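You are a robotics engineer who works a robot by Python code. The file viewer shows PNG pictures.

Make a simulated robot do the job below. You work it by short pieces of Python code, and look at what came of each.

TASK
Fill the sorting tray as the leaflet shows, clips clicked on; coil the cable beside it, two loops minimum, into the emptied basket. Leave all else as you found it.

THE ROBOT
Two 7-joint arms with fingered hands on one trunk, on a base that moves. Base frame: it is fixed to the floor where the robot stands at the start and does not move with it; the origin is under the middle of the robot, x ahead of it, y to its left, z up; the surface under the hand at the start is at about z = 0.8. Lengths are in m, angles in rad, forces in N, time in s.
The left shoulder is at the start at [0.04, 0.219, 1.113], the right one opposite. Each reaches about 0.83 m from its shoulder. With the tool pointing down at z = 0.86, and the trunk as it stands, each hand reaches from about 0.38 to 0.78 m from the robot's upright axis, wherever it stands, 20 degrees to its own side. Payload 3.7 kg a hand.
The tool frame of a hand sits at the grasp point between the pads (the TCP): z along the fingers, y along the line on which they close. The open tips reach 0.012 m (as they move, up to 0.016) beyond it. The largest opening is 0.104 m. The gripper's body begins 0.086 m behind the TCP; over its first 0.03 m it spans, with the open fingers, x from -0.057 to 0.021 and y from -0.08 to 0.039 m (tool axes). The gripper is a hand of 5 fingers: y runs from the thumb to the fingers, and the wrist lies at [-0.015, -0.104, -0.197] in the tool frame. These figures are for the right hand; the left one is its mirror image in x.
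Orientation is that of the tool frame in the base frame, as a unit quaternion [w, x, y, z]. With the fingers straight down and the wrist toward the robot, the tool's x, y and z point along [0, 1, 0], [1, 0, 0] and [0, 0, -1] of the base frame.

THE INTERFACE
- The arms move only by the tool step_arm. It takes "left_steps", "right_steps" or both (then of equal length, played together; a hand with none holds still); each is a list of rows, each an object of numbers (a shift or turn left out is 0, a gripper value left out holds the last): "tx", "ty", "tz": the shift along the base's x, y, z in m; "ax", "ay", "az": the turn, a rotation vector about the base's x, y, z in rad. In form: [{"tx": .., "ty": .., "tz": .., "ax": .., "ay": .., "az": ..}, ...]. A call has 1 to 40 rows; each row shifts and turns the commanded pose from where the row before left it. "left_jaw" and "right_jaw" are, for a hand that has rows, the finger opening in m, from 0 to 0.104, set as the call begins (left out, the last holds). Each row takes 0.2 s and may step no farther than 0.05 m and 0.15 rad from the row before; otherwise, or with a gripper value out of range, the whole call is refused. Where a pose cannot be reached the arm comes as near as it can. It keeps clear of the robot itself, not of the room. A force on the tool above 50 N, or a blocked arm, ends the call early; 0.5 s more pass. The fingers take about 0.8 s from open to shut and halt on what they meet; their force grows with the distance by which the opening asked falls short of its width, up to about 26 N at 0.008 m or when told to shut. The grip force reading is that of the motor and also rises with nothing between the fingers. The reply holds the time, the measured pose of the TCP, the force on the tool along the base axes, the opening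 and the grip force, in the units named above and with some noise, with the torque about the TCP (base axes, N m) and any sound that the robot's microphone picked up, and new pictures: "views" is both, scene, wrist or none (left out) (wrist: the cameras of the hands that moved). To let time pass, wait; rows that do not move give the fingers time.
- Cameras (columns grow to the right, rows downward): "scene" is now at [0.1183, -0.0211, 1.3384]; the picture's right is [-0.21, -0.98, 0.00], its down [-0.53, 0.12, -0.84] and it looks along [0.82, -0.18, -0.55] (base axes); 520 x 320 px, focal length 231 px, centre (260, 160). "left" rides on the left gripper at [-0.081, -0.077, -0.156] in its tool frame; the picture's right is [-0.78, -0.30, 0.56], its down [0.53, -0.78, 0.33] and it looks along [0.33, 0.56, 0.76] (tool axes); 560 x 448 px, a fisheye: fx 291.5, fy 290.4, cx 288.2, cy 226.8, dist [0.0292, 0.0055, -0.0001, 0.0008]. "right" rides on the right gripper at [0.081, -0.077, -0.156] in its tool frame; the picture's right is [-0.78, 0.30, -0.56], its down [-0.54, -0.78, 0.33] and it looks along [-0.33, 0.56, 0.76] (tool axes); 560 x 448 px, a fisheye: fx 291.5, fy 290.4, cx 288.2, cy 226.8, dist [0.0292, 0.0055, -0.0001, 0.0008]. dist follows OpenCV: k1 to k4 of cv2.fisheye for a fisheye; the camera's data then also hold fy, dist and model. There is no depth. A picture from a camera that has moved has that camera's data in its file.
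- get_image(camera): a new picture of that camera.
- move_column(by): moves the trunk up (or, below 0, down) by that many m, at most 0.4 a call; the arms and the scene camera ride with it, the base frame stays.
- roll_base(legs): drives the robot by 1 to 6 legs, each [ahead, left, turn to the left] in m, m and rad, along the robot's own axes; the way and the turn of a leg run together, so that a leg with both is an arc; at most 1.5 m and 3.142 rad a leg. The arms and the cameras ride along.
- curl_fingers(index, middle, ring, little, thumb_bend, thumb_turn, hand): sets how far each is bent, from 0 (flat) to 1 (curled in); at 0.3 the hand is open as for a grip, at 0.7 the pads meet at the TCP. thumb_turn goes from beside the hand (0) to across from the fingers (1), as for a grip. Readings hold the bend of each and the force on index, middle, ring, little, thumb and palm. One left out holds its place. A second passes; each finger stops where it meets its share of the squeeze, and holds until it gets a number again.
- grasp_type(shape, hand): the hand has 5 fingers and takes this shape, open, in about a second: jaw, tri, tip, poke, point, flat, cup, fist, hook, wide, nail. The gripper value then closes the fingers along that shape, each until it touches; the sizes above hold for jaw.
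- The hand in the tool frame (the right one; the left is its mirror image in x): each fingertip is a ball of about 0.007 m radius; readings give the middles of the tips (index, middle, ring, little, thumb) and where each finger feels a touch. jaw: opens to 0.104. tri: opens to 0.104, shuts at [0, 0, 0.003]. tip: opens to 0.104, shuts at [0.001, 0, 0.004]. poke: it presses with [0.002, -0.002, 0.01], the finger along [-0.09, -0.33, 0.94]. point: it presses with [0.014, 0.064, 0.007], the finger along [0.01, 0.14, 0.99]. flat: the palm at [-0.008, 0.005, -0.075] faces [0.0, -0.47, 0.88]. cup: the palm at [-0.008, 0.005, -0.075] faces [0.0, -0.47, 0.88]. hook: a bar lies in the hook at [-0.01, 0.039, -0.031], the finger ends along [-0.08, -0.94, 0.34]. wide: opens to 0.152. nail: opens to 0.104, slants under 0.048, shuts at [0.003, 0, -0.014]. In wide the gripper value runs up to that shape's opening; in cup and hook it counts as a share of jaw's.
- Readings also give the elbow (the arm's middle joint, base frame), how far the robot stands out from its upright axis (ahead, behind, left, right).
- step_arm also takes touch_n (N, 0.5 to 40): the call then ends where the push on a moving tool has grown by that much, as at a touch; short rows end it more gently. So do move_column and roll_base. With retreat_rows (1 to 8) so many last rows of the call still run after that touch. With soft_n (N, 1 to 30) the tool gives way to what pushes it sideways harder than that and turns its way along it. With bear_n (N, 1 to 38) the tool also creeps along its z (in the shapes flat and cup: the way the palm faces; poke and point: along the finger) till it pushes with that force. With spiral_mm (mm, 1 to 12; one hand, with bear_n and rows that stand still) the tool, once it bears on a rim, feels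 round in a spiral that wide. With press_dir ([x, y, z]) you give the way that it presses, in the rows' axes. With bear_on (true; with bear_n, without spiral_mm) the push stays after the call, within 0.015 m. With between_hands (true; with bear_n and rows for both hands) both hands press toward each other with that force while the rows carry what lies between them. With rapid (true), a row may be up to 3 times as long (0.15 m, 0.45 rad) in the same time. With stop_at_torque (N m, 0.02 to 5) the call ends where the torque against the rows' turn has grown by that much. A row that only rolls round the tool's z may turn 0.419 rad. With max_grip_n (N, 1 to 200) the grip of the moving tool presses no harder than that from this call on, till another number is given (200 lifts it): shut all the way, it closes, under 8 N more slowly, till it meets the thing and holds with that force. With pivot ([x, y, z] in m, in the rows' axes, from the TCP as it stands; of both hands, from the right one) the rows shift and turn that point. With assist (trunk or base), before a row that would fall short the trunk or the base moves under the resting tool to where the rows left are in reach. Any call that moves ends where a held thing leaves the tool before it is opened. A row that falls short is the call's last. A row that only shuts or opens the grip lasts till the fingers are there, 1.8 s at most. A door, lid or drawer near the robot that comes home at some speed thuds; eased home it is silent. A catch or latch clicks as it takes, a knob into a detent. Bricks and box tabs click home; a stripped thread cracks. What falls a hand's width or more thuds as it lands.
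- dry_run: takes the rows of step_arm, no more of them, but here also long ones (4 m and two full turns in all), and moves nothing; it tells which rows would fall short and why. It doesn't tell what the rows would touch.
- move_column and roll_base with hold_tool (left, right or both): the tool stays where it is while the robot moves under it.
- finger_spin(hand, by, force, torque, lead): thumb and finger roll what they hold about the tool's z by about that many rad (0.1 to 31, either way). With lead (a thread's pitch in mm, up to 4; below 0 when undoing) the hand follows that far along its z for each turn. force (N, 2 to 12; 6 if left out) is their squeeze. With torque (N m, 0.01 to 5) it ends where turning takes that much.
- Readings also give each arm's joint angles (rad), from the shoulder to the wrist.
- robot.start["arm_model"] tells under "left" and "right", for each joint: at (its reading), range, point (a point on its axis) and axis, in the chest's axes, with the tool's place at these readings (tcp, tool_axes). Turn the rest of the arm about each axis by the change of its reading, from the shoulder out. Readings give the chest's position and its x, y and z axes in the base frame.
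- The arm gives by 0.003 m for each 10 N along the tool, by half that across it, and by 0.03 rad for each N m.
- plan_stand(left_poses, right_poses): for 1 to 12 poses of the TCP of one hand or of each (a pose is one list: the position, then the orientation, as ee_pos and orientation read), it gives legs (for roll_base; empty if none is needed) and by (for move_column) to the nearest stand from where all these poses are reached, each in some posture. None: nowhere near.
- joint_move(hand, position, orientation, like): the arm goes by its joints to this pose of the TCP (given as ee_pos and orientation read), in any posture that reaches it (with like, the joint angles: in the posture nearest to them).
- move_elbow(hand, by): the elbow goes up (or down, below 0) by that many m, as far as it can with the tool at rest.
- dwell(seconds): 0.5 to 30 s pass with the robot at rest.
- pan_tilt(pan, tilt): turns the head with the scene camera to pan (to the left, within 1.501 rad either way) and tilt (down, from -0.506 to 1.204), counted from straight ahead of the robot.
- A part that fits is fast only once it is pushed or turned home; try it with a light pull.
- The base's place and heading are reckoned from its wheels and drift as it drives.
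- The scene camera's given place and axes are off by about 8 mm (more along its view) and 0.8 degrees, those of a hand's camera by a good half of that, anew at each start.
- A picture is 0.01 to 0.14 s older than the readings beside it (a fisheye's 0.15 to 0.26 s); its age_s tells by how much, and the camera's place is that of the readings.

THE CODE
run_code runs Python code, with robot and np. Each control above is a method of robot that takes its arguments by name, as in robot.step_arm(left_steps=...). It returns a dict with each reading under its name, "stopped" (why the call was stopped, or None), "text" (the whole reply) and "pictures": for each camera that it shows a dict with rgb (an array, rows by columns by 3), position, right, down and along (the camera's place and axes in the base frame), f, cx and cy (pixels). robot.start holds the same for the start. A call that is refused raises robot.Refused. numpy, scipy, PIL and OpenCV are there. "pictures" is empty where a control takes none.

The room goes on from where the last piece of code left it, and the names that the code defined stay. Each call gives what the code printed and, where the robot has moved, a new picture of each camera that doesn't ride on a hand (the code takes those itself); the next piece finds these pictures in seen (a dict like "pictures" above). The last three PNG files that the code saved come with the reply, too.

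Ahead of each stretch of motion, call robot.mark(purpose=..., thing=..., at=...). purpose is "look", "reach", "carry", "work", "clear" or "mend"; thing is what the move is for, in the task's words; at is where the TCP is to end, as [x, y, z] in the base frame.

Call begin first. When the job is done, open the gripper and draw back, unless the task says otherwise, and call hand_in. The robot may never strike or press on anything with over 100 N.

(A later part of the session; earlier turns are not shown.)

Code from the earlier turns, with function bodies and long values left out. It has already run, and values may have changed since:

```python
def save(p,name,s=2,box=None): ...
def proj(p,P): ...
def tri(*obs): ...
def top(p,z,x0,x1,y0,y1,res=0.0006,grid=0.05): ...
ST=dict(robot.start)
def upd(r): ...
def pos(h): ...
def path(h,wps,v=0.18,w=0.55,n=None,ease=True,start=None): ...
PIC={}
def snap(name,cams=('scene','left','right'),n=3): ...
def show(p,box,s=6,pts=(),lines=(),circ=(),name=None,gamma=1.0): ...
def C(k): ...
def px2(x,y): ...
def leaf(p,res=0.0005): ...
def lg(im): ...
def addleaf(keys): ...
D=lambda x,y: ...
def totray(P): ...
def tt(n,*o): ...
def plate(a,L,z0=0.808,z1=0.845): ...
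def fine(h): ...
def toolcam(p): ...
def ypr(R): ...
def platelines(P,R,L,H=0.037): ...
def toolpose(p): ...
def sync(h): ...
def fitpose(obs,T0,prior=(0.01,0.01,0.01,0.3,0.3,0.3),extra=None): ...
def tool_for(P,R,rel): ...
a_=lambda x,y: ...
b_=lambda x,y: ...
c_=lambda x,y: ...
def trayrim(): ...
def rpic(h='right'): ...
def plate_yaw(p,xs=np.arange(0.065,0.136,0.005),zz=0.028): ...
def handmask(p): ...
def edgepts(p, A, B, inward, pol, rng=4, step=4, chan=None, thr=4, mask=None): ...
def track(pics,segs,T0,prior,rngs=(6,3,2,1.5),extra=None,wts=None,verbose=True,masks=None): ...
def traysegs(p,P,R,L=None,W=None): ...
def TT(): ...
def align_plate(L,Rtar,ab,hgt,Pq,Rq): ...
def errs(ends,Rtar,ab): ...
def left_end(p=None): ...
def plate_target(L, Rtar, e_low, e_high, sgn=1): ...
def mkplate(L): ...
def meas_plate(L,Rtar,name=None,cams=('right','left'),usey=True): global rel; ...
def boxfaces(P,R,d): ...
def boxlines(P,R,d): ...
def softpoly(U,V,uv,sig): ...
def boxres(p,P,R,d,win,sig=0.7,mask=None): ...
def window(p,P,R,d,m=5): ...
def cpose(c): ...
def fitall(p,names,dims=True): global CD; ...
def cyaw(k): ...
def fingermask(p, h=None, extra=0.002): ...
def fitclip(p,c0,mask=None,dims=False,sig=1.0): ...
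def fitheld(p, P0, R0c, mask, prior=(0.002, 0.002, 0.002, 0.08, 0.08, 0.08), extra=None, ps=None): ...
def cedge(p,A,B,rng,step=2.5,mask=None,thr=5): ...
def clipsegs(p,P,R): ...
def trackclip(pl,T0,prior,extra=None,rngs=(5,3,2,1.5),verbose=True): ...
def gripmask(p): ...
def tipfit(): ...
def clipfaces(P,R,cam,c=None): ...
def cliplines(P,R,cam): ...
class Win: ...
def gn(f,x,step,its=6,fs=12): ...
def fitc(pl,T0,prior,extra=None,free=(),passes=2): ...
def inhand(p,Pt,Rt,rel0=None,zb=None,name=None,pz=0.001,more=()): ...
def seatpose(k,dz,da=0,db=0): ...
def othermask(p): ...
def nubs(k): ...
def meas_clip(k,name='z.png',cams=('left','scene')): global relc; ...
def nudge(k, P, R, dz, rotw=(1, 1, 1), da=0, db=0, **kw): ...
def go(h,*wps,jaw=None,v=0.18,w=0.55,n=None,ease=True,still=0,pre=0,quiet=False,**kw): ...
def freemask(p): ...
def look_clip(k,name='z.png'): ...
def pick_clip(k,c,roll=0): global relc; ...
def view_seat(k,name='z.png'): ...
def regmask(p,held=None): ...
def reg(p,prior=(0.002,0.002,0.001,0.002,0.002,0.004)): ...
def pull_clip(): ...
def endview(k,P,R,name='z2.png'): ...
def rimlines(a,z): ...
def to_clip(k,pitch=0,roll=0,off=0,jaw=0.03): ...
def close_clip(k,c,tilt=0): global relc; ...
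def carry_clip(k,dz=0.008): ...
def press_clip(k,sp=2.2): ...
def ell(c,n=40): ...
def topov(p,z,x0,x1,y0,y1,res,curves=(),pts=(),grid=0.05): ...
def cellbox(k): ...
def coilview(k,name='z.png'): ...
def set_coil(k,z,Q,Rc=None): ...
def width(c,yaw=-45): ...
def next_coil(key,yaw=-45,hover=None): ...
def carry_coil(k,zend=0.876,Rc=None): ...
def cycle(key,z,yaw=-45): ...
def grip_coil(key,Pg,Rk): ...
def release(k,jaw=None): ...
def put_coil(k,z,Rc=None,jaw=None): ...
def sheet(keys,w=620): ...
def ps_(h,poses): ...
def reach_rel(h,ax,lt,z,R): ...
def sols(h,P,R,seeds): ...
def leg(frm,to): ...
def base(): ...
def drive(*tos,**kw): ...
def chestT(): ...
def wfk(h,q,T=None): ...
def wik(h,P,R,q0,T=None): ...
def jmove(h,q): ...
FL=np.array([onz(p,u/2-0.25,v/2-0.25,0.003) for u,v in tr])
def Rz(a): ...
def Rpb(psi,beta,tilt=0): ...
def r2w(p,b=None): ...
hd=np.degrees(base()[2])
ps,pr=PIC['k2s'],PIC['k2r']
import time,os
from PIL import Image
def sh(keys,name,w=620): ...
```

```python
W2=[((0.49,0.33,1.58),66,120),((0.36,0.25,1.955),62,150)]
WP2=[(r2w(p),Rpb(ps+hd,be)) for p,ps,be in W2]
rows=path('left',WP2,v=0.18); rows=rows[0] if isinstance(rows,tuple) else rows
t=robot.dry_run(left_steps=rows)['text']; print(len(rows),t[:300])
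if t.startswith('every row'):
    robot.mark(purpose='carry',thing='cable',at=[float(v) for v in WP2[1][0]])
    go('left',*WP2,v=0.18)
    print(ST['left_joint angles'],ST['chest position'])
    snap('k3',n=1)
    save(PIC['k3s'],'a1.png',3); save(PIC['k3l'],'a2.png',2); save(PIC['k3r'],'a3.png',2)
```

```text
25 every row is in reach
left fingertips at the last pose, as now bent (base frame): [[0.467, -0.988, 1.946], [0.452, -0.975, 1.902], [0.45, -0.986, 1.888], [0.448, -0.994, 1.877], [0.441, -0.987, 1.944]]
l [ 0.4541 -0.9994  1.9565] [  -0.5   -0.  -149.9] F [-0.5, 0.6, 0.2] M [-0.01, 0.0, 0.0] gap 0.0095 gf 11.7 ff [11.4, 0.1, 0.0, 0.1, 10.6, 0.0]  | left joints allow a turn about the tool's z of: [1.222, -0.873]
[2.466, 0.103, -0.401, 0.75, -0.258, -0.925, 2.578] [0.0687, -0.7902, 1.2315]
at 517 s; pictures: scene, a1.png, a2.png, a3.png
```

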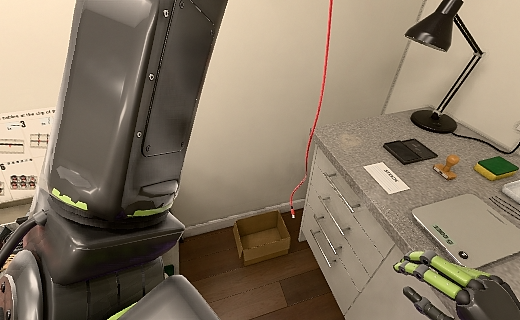

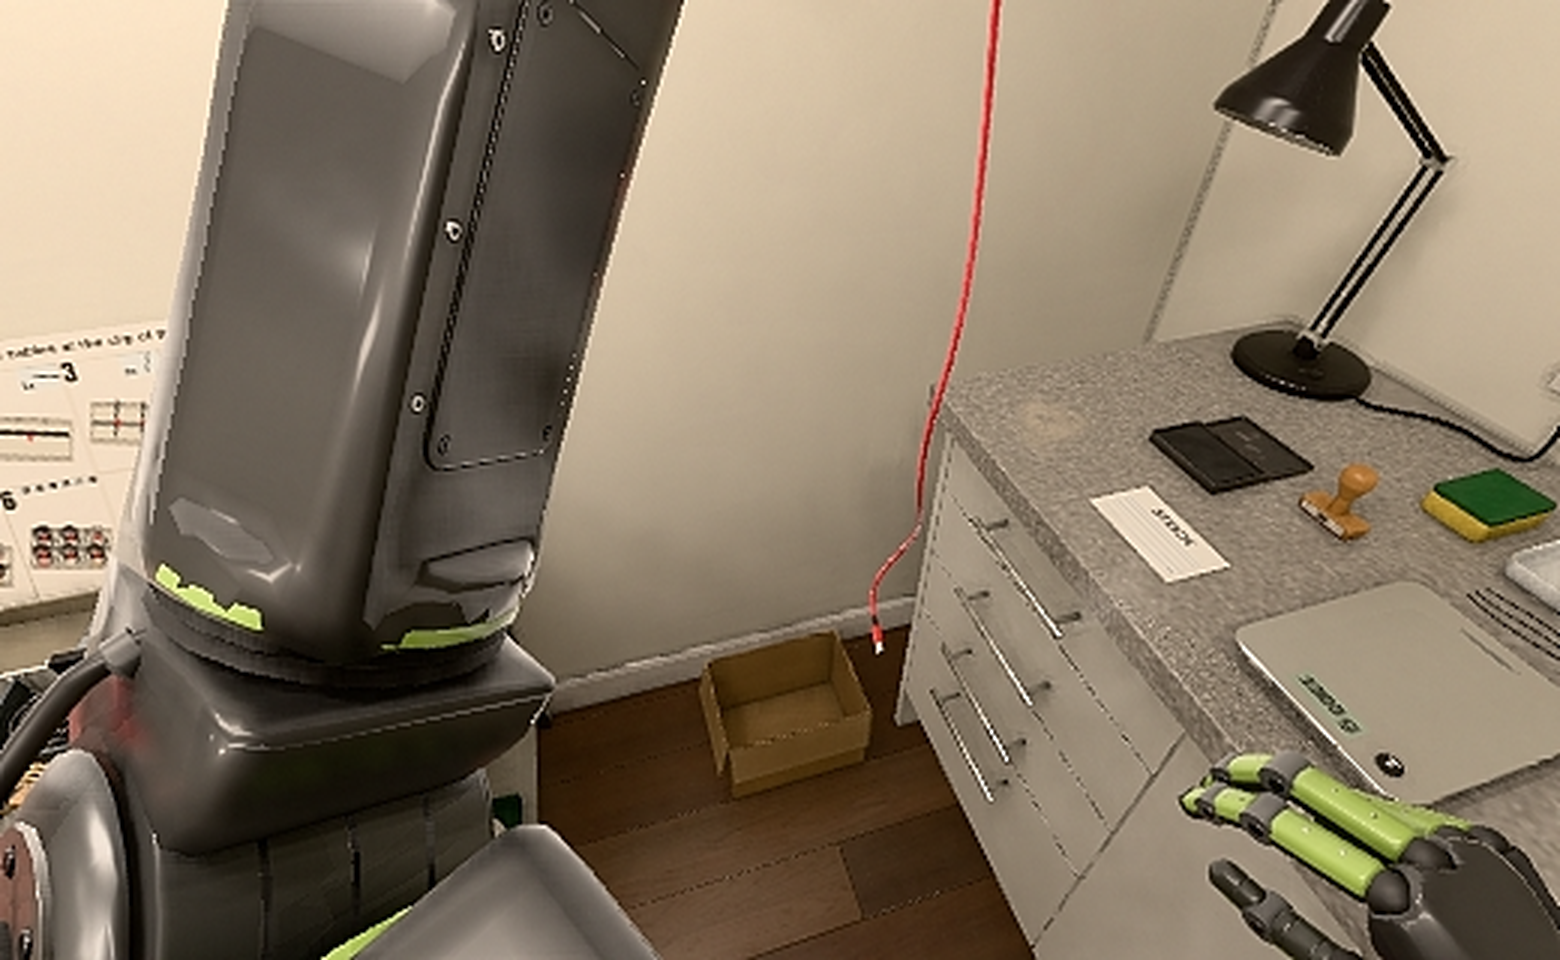

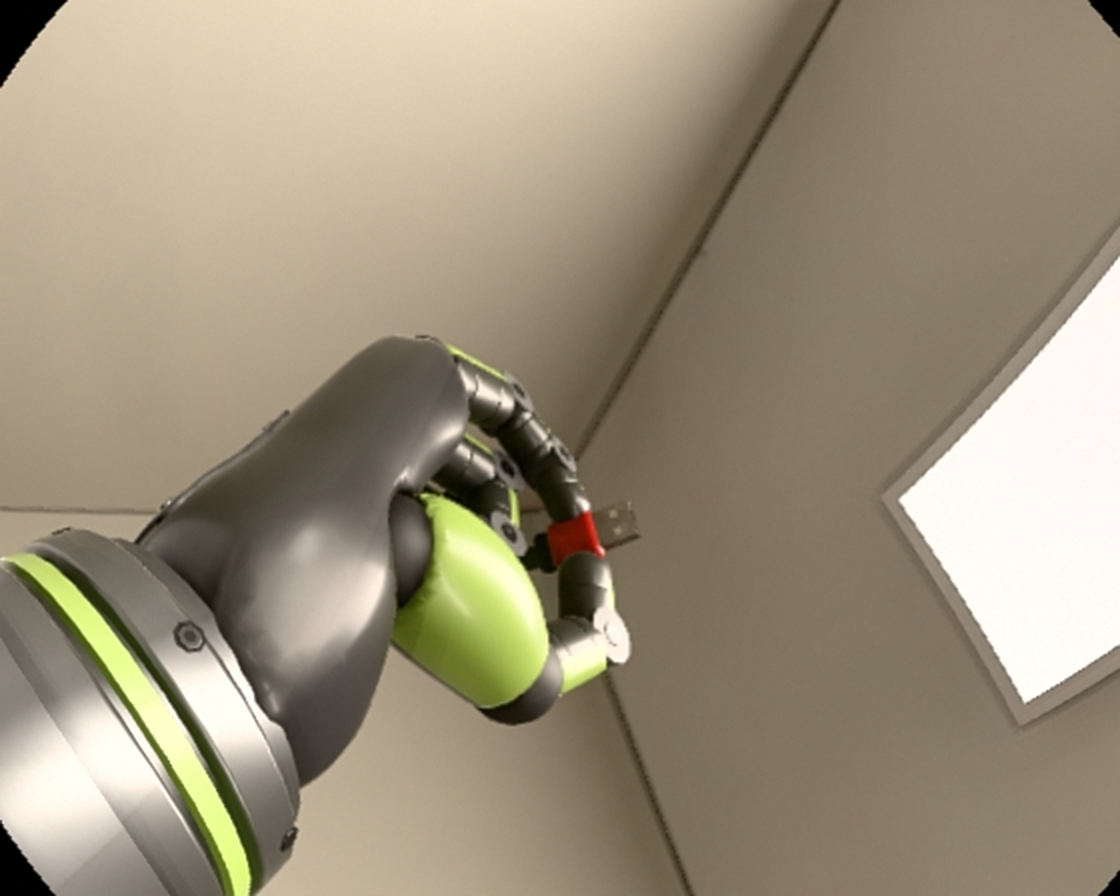

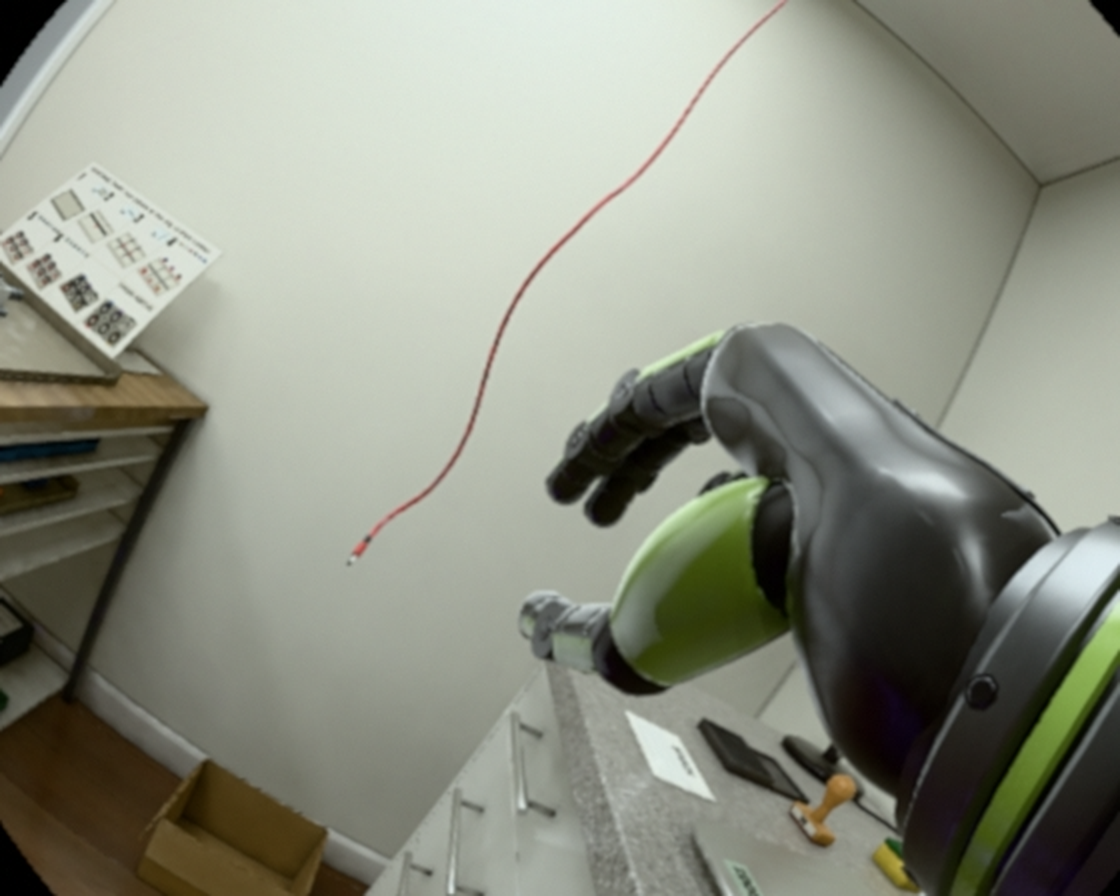

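```python
print(tri((PIC['k3s'],292.7,217.7),(PIC['k3r'],174.5,282)))
snap('k4',cams=('scene','right'),n=1)
show(PIC['k4s'],(260,120,350,240),s=8,name='a1.png')
show(PIC['k4r'],(140,160,300,320),s=6,name='a2.png')
```

```text
(array([ 0.45644126, -1.02910963,  0.95323806]), [array([-0.3,  0.2]), array([0.6, 0. ])])
at 517 s; pictures: a1.png, a2.png
```

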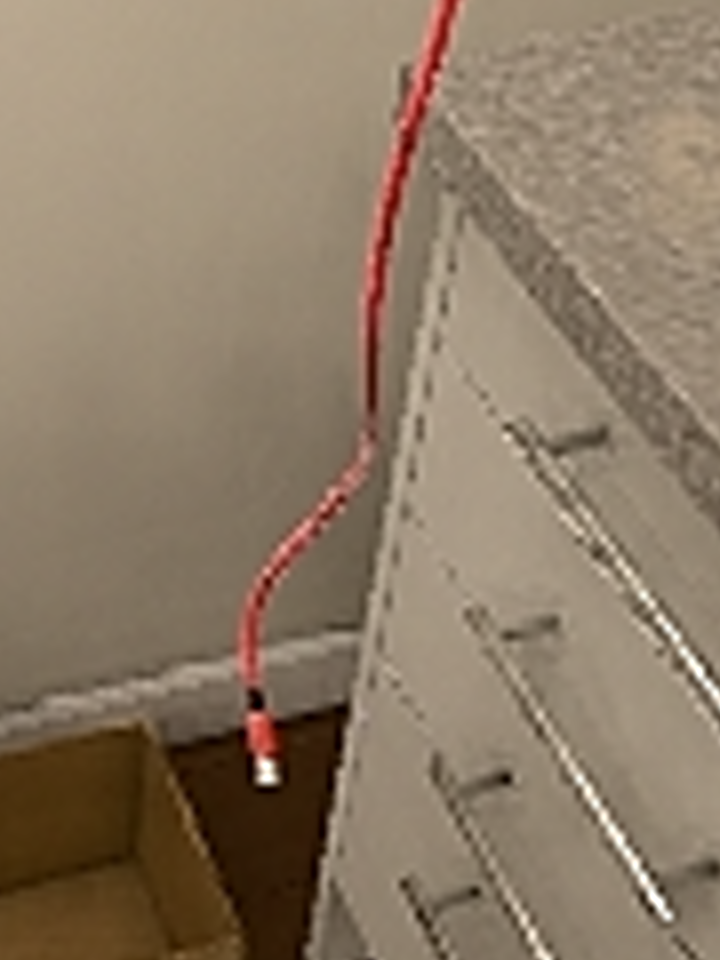

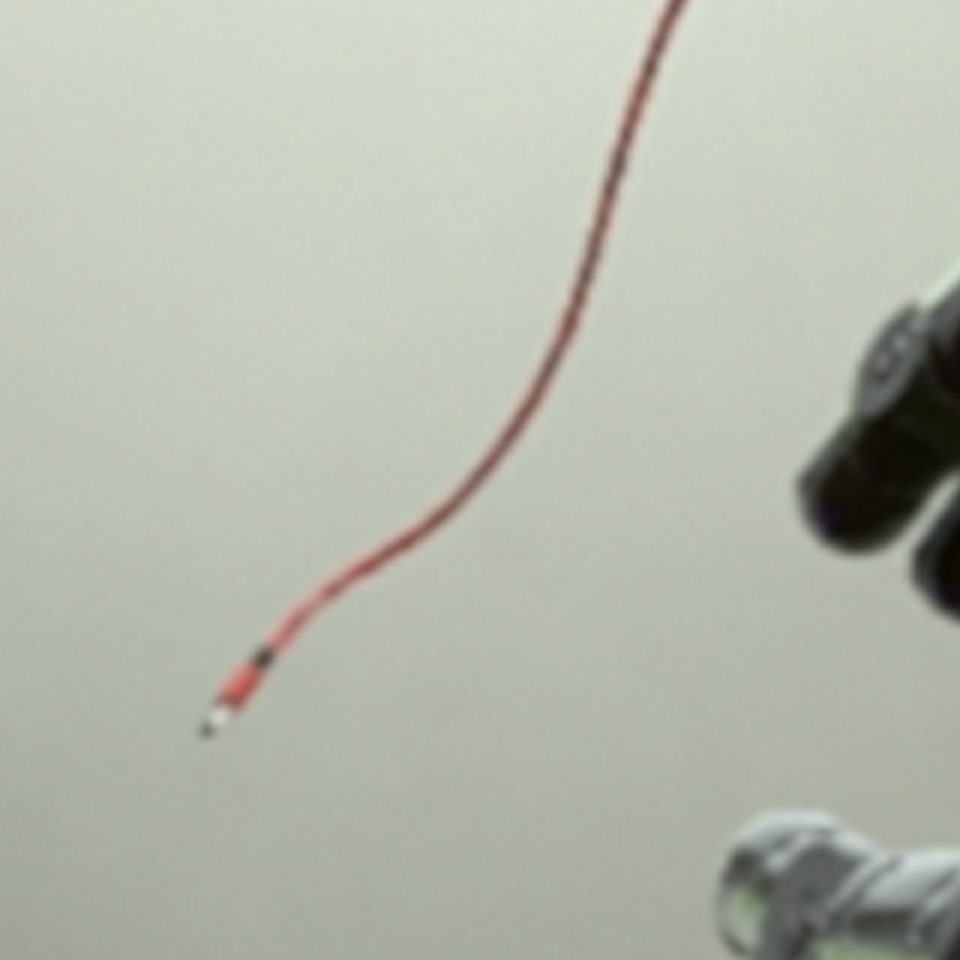

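```python
robot.mark(purpose='carry',thing='cable',at=[0.55,0.15,1.955])
drive((0.075,-0.55,-28),(0.185,-0.10,0))
print(ST['text'][:300])
print(pos('left'),pos('right'),ST['stands out'],ST['left_finger_gap'])
```

```text
legs [[-0.169, 0.177, 0.605], [-0.002, 0.468, 0.489]] -> [ 0.1893 -0.0887] 1.7 None None
clock: 522.5
left_ee_pos: [0.5458, 0.1729, 1.9569]
left_orientation: [0.941, 0.057, 0.253, -0.218]
left_force: [0.3, -0.2, 0.9]
left_moment: [0.0, 0.0, -0.02]
left_finger_gap: 0.0099
left_grasp_force: 12.1
left_shape: nail
left_bend: [0.74, 1.0, 1.0, 1.0, 0.5, 1.0]
left_finger forces: [11.2, 0.1, 0.
[0.5458 0.1729 1.9569] [ 0.53   -0.0775  1.0807] [0.394, 0.29, 0.309, 0.553] 0.0099
at 523 s; pictures: scene
```

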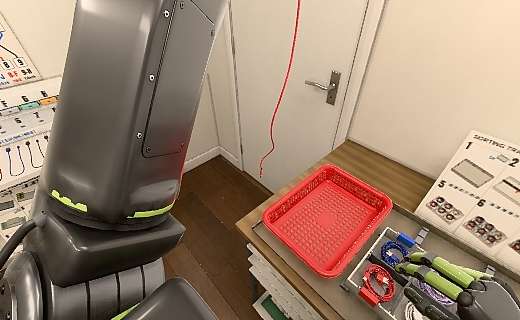

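```python
upd(robot.dwell(seconds=3))
snap('m0',cams=('scene','right'),n=1)
p=PIC['m0s']
rim=[(0.535,0.03,0.87),(0.90,0.03,0.87),(0.90,0.29,0.87),(0.535,0.29,0.87),(0.535,0.03,0.87)]
flo=[(0.565,0.047,0.814),(0.87,0.047,0.814),(0.87,0.25,0.814),(0.565,0.25,0.814),(0.565,0.047,0.814)]
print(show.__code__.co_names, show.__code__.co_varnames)
show(C('m0s'),(230,130,470,320),s=6,name='a1.png',pts=rim+flo)
save(PIC['m0r'],'a2.png',2)
```

```text
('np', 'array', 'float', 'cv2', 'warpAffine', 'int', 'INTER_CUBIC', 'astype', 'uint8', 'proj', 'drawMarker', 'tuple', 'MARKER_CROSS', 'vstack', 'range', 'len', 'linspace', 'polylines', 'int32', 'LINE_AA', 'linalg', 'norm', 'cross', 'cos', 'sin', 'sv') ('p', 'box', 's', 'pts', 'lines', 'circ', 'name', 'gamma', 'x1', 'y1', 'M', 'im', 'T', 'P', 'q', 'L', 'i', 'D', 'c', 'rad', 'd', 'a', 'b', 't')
at 530 s; pictures: scene, a1.png, a2.png
```

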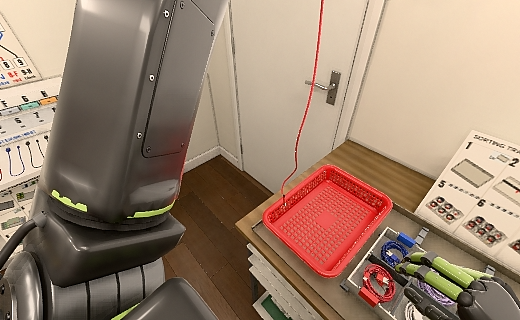

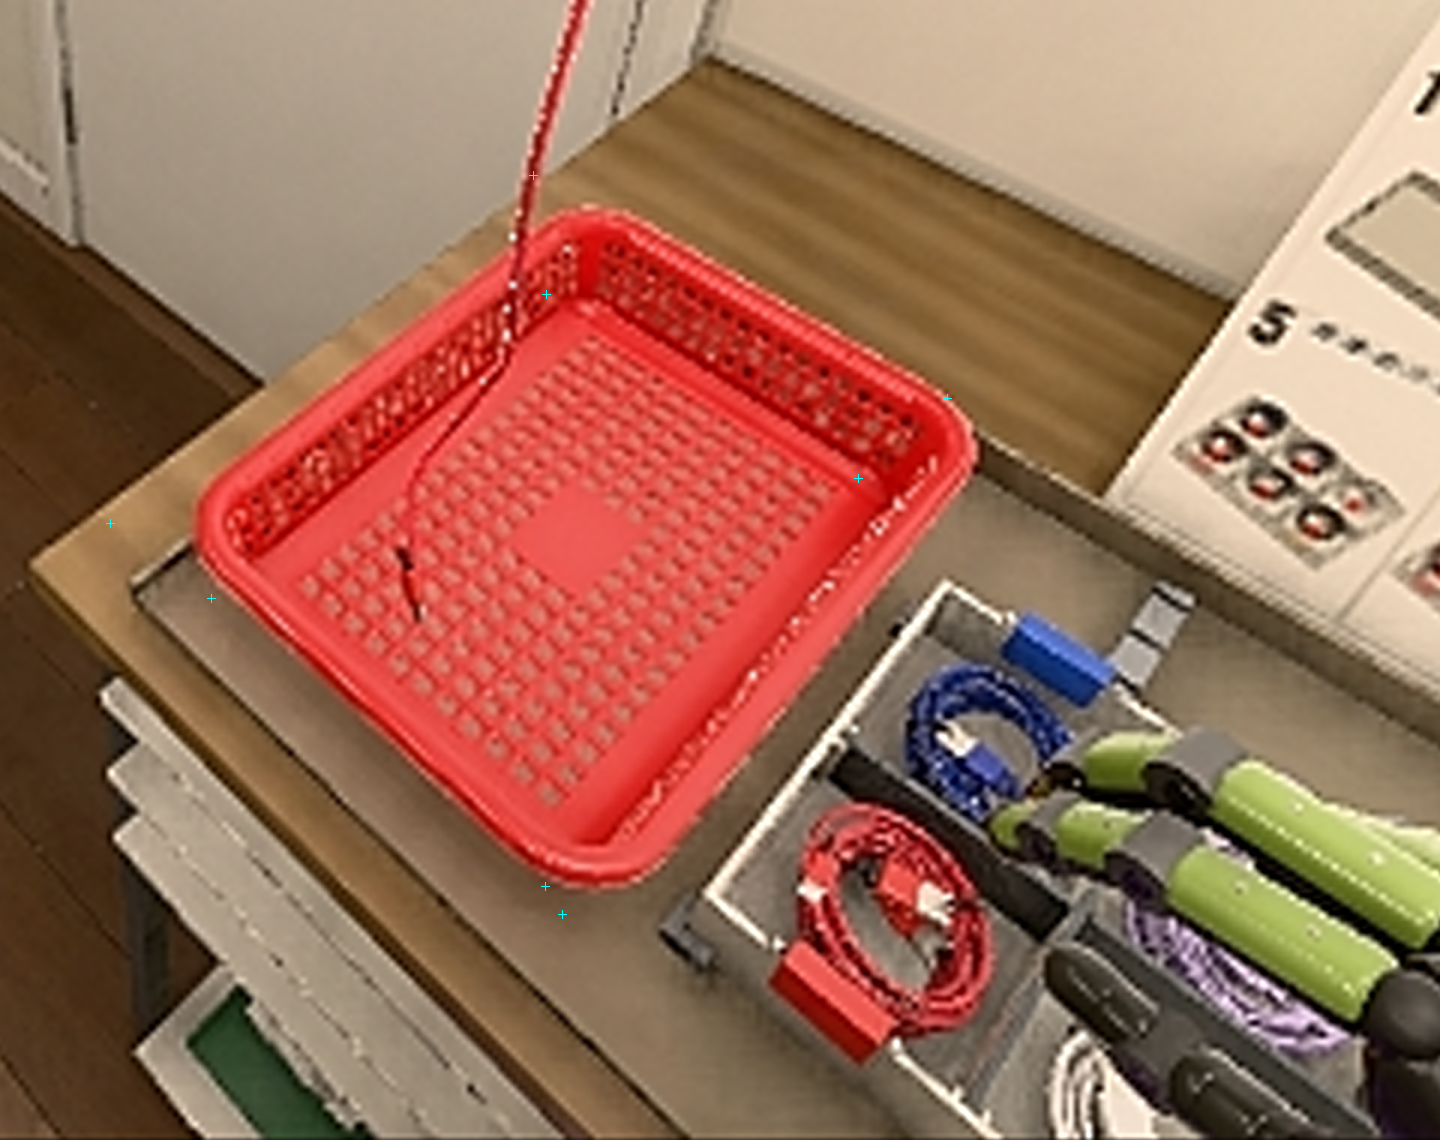

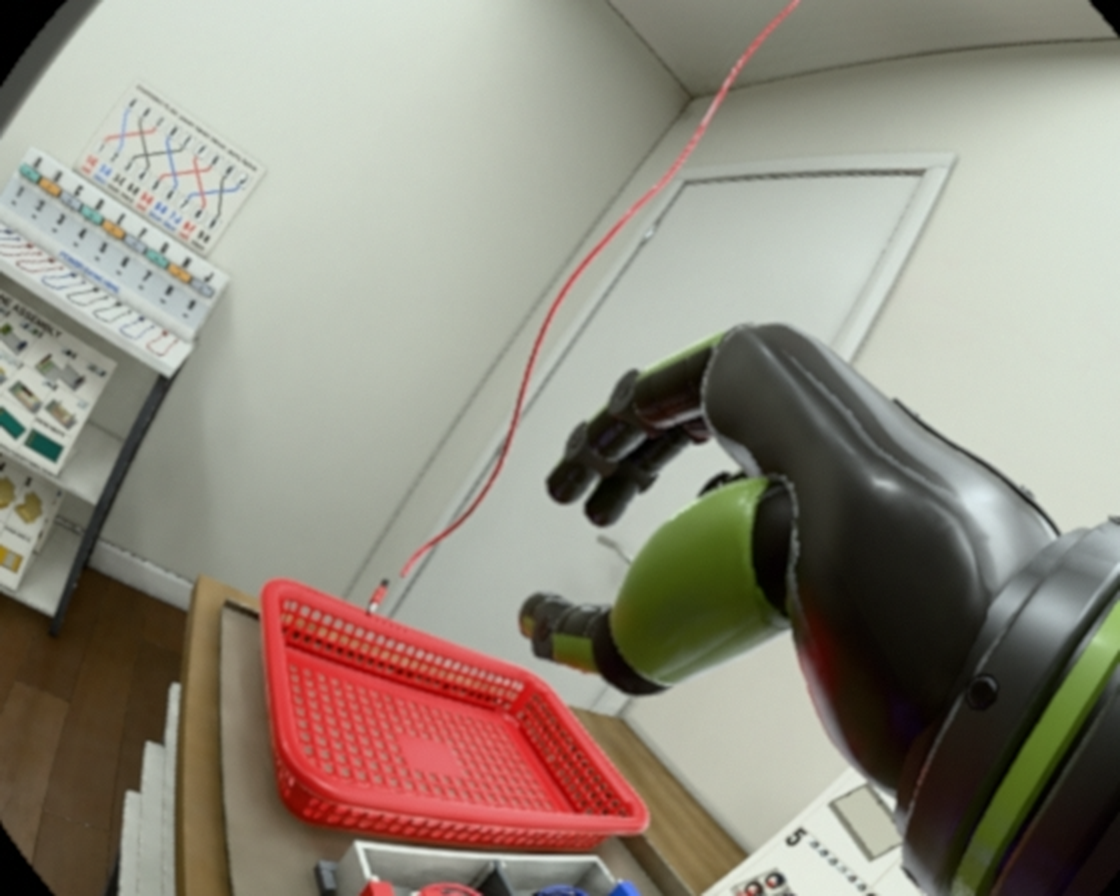

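```python
snap('m1',cams=('scene','right'),n=3)
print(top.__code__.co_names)
a=top(C('m1s'),0.814,0.5,0.95,-0.05,0.35,res=0.0005)
b=top(C('m1s'),0.87,0.5,0.95,-0.05,0.35,res=0.0005)
c=top(C('m1r'),0.814,0.5,0.95,-0.05,0.35,res=0.0005)
d=top(C('m1r'),0.87,0.5,0.95,-0.05,0.35,res=0.0005)
Image.fromarray(np.hstack([np.asarray(a),np.asarray(b)])).save('a1.png')
Image.fromarray(np.hstack([np.asarray(c),np.asarray(d)])).save('a2.png')
```

```text
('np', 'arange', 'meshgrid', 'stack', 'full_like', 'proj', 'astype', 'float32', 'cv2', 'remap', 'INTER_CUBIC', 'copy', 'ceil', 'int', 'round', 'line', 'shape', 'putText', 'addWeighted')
at 534 s; pictures: a1.png, a2.png
```

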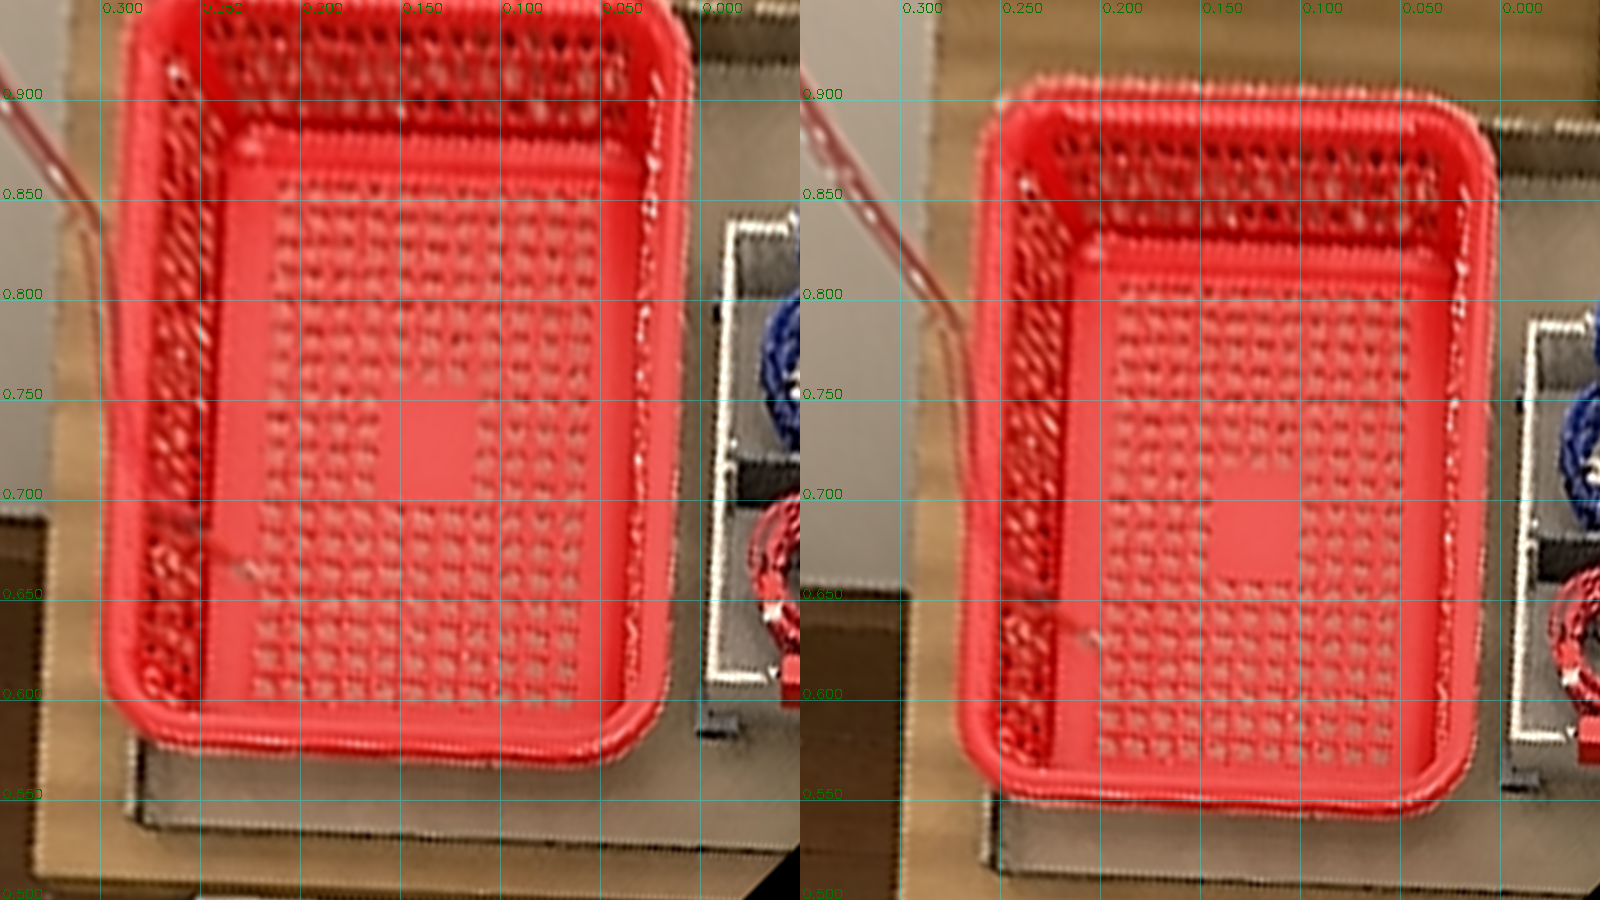

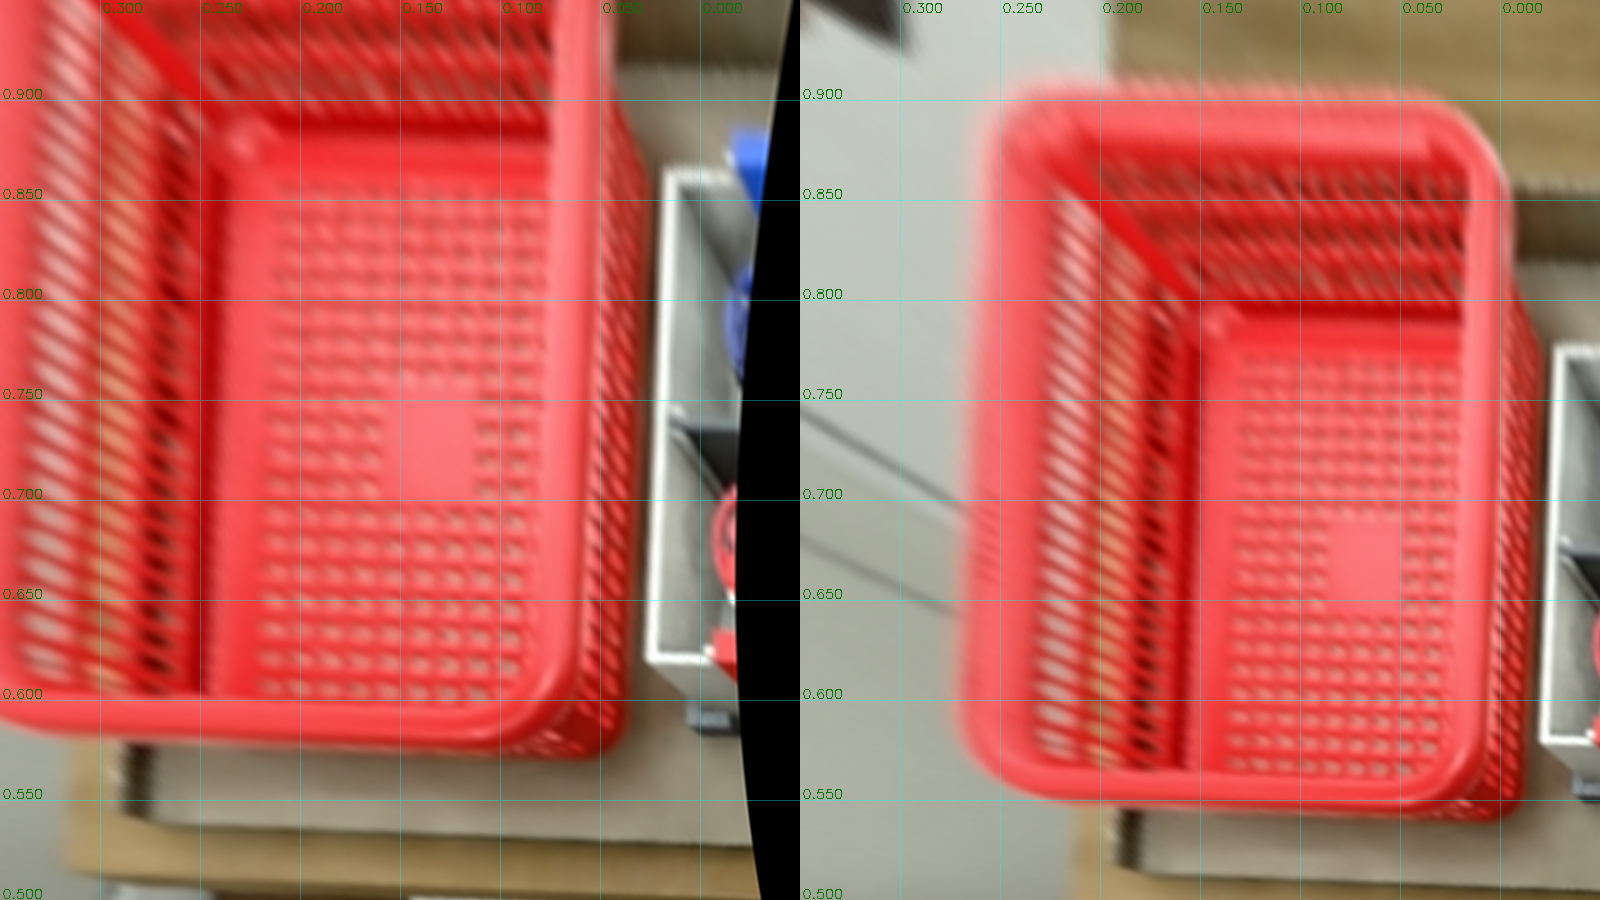

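```python
import cv2
def trace_rows(p,u0,v0,v1,win=7):
    im=p['rgb'].astype(float); red=im[...,0]-0.5*(im[...,1]+im[...,2]); out=[]; u=u0
    red=red/(im.sum(2)/3+30)
    for v in range(v0,v1):
        a=max(int(round(u))-win,0); seg=red[v,a:a+2*win+1]; s=np.clip(seg-np.median(seg)-0.3*(seg.max()-np.median(seg)),0,None)
        if s.sum()>0:
            u=a+(s*np.arange(len(s))).sum()/s.sum(); out.append((u,v))
    return np.array(out)
tS=trace_rows(PIC['k4s'],332,0,206); tR=trace_rows(PIC['k4r'],392,1,268,win=9)
tS=np.vstack([tS,[(292.3,211.5),(293.3,218)]]); tR=np.vstack([tR,[(179.5,274.5),(174.2,282)]])
pS,pR=C('k4s'),C('k4r')
from scipy.optimize import least_squares
from scipy.interpolate import CubicSpline
from scipy.spatial import cKDTree
def dens(c,k=8):
    t=np.arange(len(c)); tt=np.linspace(0,len(c)-1,len(c)*k); return np.c_[np.interp(tt,t,c[:,0]),np.interp(tt,t,c[:,1])]
tipP=tri((pS,293.3,218),(pR,174.2,282)); print(tipP)
zs=np.linspace(tipP[0][2],1.62,24); zz=np.linspace(zs[0],zs[-1],1500)
def res(x):
    X=np.c_[CubicSpline(zs,x[:24])(zz),CubicSpline(zs,x[24:])(zz),zz]; r=[]
    for p,t in((pS,tS),(pR,tR)):
        uv=np.asarray(proj(p,X)); d,i=cKDTree(uv).query(t); i=np.clip(i,1,len(uv)-2); tg=uv[i+1]-uv[i-1]; tg/=np.linalg.norm(tg,axis=1)[:,None]
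        e=t-uv[i]; r.append((e[:,0]*tg[:,1]-e[:,1]*tg[:,0])*(i<len(uv)-3))
    r.append(100*np.diff(x[:24],3)); r.append(100*np.diff(x[24:],3)); r.append(1000*(x[[0,24]]-tipP[0][:2]))
    return np.concatenate(r)
s=least_squares(res,np.r_[np.full(24,tipP[0][0]),np.full(24,tipP[0][1])],x_scale=0.01,diff_step=1e-4)
HX=np.c_[s.x[:24],s.x[24:],zs]
TCP3=np.array([0.4541,-0.9994,1.9565])
Hrel=(Rz(62.68)@(HX-TCP3).T).T
print(np.sqrt((s.fun**2).mean())); print((Hrel*1000).round(0).astype(int).tolist())
print(pS['position'],pR['position'])
```

```text
(array([ 0.45842641, -1.03198033,  0.94996989]), [array([ 0.2, -0.2]), array([-0.5, -0. ])])
0.16655215108601285
[[31, -11, -1007], [49, 14, -977], [62, 16, -948], [65, 4, -919], [60, -6, -890], [48, -15, -861], [34, -21, -832], [24, -24, -803], [19, -27, -773], [19, -28, -744], [23, -30, -715], [28, -29, -686], [37, -25, -657], [43, -20, -628], [46, -16, -599], [46, -13, -570], [46, -10, -540], [45, -8, -511], [46, -6, -482], [48, -6, -453], [51, -5, -424], [55, -4, -395], [58, -2, -366], [60, 1, -336]]
[ 0.16155874 -0.84150874  1.4451971 ] [ 0.04461147 -1.04165412  1.10420783]
at 534 s; pictures: none, as the robot has not moved
```

```python
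import scipy.linalg as sla
def hat(v):
    o=np.zeros(v.shape[:-1]+(3,3)); o[...,0,1]=-v[...,2]; o[...,0,2]=v[...,1]; o[...,1,0]=v[...,2]; o[...,1,2]=-v[...,0]; o[...,2,0]=-v[...,1]; o[...,2,1]=v[...,0]; return o
I3=np.eye(3)
def rexp(v):
    a=np.sqrt((v*v).sum(-1))[...,None,None]+1e-12; K=hat(v)/a
    return I3+np.sin(a)*K+(1-np.cos(a))*(K@K)
def rlog(R):
    v=0.5*np.stack([R[...,2,1]-R[...,1,2],R[...,0,2]-R[...,2,0],R[...,1,0]-R[...,0,1]],-1)
    s=np.sqrt((v*v).sum(-1))+1e-12; c=0.5*(R[...,0,0]+R[...,1,1]+R[...,2,2]-1)
    return v*(np.arctan2(s,c)/s)[...,None]
NS=36; LS=1.046/NS
BC=np.array([0.728,0.137]); BA=np.radians(-2.5); BH=np.array([0.152,0.103]); ZF=0.816
BR=np.array([[np.cos(BA),-np.sin(BA)],[np.sin(BA),np.cos(BA)]])
class Rod:
    # segment 0 = held plug, 1..NS = cable; unit weight 1 per metre
    def __init__(s,Lg,mu,cb,O0):
        s.B=Lg**3; s.mu=mu; n=NS+1; s.n=n
        s.len=np.r_[0.022,np.full(NS,LS)]
        s.K=np.tile(np.array([cb,1,1.])*s.B/LS,(NS,1)); s.K[0]*=2
        s.O0=O0.copy(); s.w=np.r_[0.08,0.05,np.full(NS,LS)]; s.w[-1]=0.035; s.w[-2]+=0.015
        s.held=True; s.idx=np.maximum.outer(np.arange(n+1),np.arange(n+1))
    def nodes(s,x0,R): return np.vstack([x0,x0+np.cumsum(R[:,:,0]*s.len[:,None],0)])
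    def init(s,P,Rc):
        R=[Rc]
        for i in range(NS):
            t=R[-1][:,0]; ax=np.cross(t,[0,0,-1.]); R.append(rexp(ax*0.6)@R[-1])
        s.R=np.array(R); s.x0=np.array(P,float); s.X=s.nodes(s.x0,s.R); s.V=np.zeros_like(s.X); s.lam=np.zeros(s.n+1); s.lw=np.zeros((s.n+1,2))
    def pens(s,X):
        pz=np.maximum(ZF-X[:,2],0); u=(X[:,:2]-BC)@BR; h=X[:,2]-ZF
        e=np.abs(u)-BH+0.002-0.2*np.maximum(h,0)[:,None]
        pw=np.where((e>0)&(h[:,None]<0.056)&(e<0.02),e,0)
        return pz,pw,np.sign(u)
    def step(s,P,Rc,dt=0.05,it=7):
        n=s.n; kc=LS/0.0004; m=s.w/9.81/dt**2; Xo=s.X; Xp=Xo+s.V*dt*0.97; Ro_=s.R; kp=300.*s.held; kr=3.*s.held
        cr=s.B/LS*0.01; eps=6e-5
        x0=s.x0.copy(); R=s.R.copy(); X=Xo
        def en(x0,R):
            X=s.nodes(x0,R); O=rlog(R[:-1].transpose(0,2,1)@R[1:]); d=O-s.O0
            pz,pw,sg=s.pens(X); D=X-Xo; sl=np.sqrt(D[:,0]**2+D[:,1]**2+eps**2); dr=rlog(R@Ro_.transpose(0,2,1)); rc=rlog(R[0]@Rc.T)
            E=0.5*(s.K*d*d).sum()+s.w@X[:,2]+0.5*kc*((pz*pz).sum()+(pw*pw).sum())+0.5*(m*((X-Xp)**2).sum(1)).sum()+s.mu*fl@sl+0.5*cr*(dr*dr).sum()+0.5*kp*((x0-P)**2).sum()+0.5*kr*rc@rc
            return E,(X,O,d,pz,pw,sg,D,sl,dr,rc)
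        fl=s.lam; E,c=en(x0,R)
        for k in range(it):
            X,O,d,pz,pw,sg,D,sl,dr,rc=c
            g=m[:,None]*(X-Xp); g[:,2]+=s.w-kc*pz; g[:,:2]+=(kc*pw*sg)@BR.T+(s.mu*fl/sl)[:,None]*D[:,:2]; g[0]+=kp*(x0-P)
            Wd=np.repeat(m[:,None],3,1); Wd[:,2]+=kc*(pz>0); Wd[:,:2]+=kc*(pw>0)+(s.mu*fl/sl)[:,None]; Wd[0]+=kp
            F=np.cumsum(g[::-1],0)[::-1]; Wc=np.cumsum(Wd[::-1],0)[::-1]
            e=R[:,:,0]*s.len[:,None]; S=np.concatenate([I3[None],-hat(e)])
            G=np.einsum('iab,ia->ib',S,F)
            Sa=S.transpose(1,0,2).reshape(3,-1); H=0
            for a in range(3): H=H+np.outer(Sa[a],Sa[a])*Wc[:,a][s.big]
            Ho=hat(O); Ji=I3+0.5*Ho+(Ho@Ho)/12; A=Ji@R[1:].transpose(0,2,1)
            gj=np.einsum('iab,ia->ib',A,s.K*d); Hj=A.transpose(0,2,1)@(s.K[:,:,None]*A)
            G[2:]+=gj; G[1:-1]-=gj; G[1:]+=cr*dr; G[1]+=kr*rc
            t=R[:,:,0]; Dg=np.maximum(-(F[1:]*e).sum(1),0)[:,None,None]*(I3-t[:,:,None]*t[:,None,:])+cr*I3
            Dg[1:]+=Hj; Dg[:-1]+=Hj; Dg[0]+=kr*I3
            H4=H.reshape(n+1,3,n+1,3); ii=np.arange(1,n+1)
            H4[ii,:,ii,:]+=Dg; H4[ii[:-1],:,ii[1:],:]-=Hj; H4[ii[1:],:,ii[:-1],:]-=Hj
            dx=-sla.cho_solve(sla.cho_factor(H,check_finite=False),G.ravel(),check_finite=False).reshape(-1,3)
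            al=min(1,0.4/(np.abs(dx[1:]).max()+1e-9))
            for _ in range(6):
                x1=x0+al*dx[0]; R1=rexp(al*dx[1:])@R; E1,c1=en(x1,R1)
                if E1<E: break
                al*=0.4
            x0,R,E,c=x1,R1,E1,c1
            if k in(2,4) : fl=0.5*fl+0.5*np.minimum(kc*(c[3]+c[4].sum(1)),0.3); E,c=en(x0,R)
        X=c[0]; s.lam=0.5*fl+0.5*np.minimum(kc*(c[3]+c[4].sum(1)),0.3); s.V=(X-Xo)/dt; s.X=X; s.x0=x0; s.R=R
Rod.big=np.repeat(np.repeat(np.maximum.outer(np.arange(NS+2),np.arange(NS+2)),3,0),3,1)
PIV=np.radians(18)
def clamp(P,Rt): return np.array(P)+Rt@np.array([-0.003,0,-0.015]), Rt@rexp(np.array([0,PIV,0]))
# complete the measured hanging line up to the plug and get the natural curvature for a given stiffness
def natural(Lg,seed):
    rg=np.random.default_rng(seed); P,Rc=clamp(np.zeros(3),Rpb(62,150)); ex=P+Rc[:,0]*0.022
    ax=Hrel[:,:2].mean(0); lam=np.sqrt(Lg**3/1.05)
    zu=np.array([-0.27,-0.2,-0.13]); wv=rg.normal(0,0.005,(3,2))+np.array([[0.012,0.006],[0.002,0],[-0.008,-0.003]])
    K=np.vstack([Hrel,np.c_[ax+wv,zu],np.r_[0.35*ex[:2]+0.65*ax,-0.07],ex])[::-1]
    sk=np.r_[0,np.cumsum(np.linalg.norm(np.diff(K,axis=0),axis=1))]
    cs=CubicSpline(sk,K,bc_type=((1,Rc[:,0]),'natural')); Xs=cs(np.linspace(0,sk[-1],NS+1))
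    T=np.diff(Xs,axis=0); T/=np.linalg.norm(T,axis=1)[:,None]; R=[Rc]
    for t in T:
        a=np.cross(R[-1][:,0],t); R.append(rexp(a*np.arcsin(np.linalg.norm(a))/(np.linalg.norm(a)+1e-12))@R[-1])
    R=np.array(R); r=Rod(Lg,0.5,1,np.zeros((NS,3))); X=r.nodes(P,R); O=rlog(R[:-1].transpose(0,2,1)@R[1:]); O0=O.copy()
    for j in range(NS):
        M=np.cross(X[j+2:]-X[j+1],np.outer(r.w[j+2:],[0,0,-1.])).sum(0); Ml=R[j+1].T@M; Ml[0]=0
        O0[j]=O[j]-Ml/r.K[j]
    k=np.linalg.norm(O0,axis=1)/LS; O0*=np.minimum(1,22/(k+1e-9))[:,None]; O0[:3]*=np.array([0.2,0.4,0.7])[:,None]
    return O0,sk[-1],k
for Lg in(0.07,0.09,0.11):
    O0,L_,k=natural(Lg,0); print(Lg,round(L_,3),k.round(0).astype(int).tolist(),np.degrees(np.arctan2(O0[:,2],O0[:,1])).round(-1).astype(int).tolist())
d=np.diff(FL[:,:2],axis=0); an=np.unwrap(np.arctan2(d[:,1],d[:,0])); sl=np.linalg.norm(d,axis=1)
print(np.c_[np.cumsum(sl)[:-1],np.diff(an)/(0.5*(sl[1:]+sl[:-1]))].round(2).tolist())
t0=time.time(); r=Rod(0.09,0.6,0.8,natural(0.09,0)[0]); P,Rc=clamp([0.55,0.17,1.957],Rpb(62,150)); r.init(P,Rc)
for i in range(40): r.step(P,Rc,dt=0.5)
print(time.time()-t0, ((r.X[::3]-[0.55,0.17,1.957])*1000).round().tolist())
```

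```text
0.07 1.025 [61, 63, 28, 33, 40, 22, 7, 21, 25, 30, 45, 54, 42, 33, 25, 19, 16, 13, 11, 10, 12, 12, 13, 22, 33, 33, 35, 35, 29, 21, 13, 11, 15, 20, 23, 16] [160, 160, 170, 150, 140, 130, 10, -20, -30, -40, -60, -60, -60, -50, -60, -70, -70, -80, -70, -40, -20, 0, 40, 80, 100, 110, 120, 120, 120, 100, 60, 20, -10, -50, -80, -90]
0.09 1.025 [28, 25, 7, 15, 22, 12, 4, 11, 12, 14, 22, 29, 21, 15, 11, 9, 7, 6, 5, 5, 6, 7, 7, 11, 19, 17, 18, 20, 16, 12, 8, 8, 12, 16, 20, 15] [160, 160, -180, 150, 140, 130, 0, -20, -30, -40, -60, -60, -60, -50, -60, -70, -80, -90, -80, -40, -20, -10, 20, 80, 100, 110, 120, 120, 120, 100, 60, 10, -10, -50, -80, -100]
0.11 1.025 [15, 10, 3, 8, 15, 8, 4, 8, 7, 7, 14, 19, 12, 8, 6, 4, 4, 4, 3, 3, 4, 5, 5, 7, 13, 11, 12, 13, 11, 8, 6, 6, 10, 15, 19, 14] [150, 150, -80, 150, 140, 130, -10, -20, -20, -40, -60, -70, -50, -40, -60, -70, -90, -100, -90, -50, -20, -20, 0, 70, 100, 110, 130, 130, 120, 110, 50, 0, -10, -50, -80, -100]
[[0.03, 1.83], [0.07, -3.2], [0.11, -13.22], [0.14, -10.16], [0.17, -3.19], [0.2, 7.66], [0.23, 13.89], [0.26, 23.24], [0.29, 29.38], [0.32, 30.61], [0.35, 28.16], [0.38, 10.8], [0.41, 6.15], [0.44, 1.86], [0.49, 0.28], [0.54, 0.37], [0.58, 3.77], [0.63, 7.22], [0.67, 7.31], [0.71, -1.59], [0.75, -11.3], [0.79, -19.45], [0.82, -21.77], [0.85, -22.46], [0.88, -13.02], [0.91, -4.56], [0.95, 2.22], [0.99, 15.71], [1.02, 26.54], [1.04, 12.86], [1.06, 3.54]]
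0.21645808219909668 [[-9.0, 5.0, -15.0], [17.0, -9.0, -88.0], [20.0, -13.0, -174.0], [34.0, -6.0, -260.0], [36.0, 3.0, -346.0], [31.0, -2.0, -433.0], [25.0, -6.0, -520.0], [28.0, -13.0, -607.0], [17.0, -28.0, -692.0], [-1.0, -28.0, -776.0], [17.0, -21.0, -860.0], [46.0, 2.0, -939.0], [25.0, 4.0, -1018.0]]
at 534 s; pictures: none, as the robot has not moved
```

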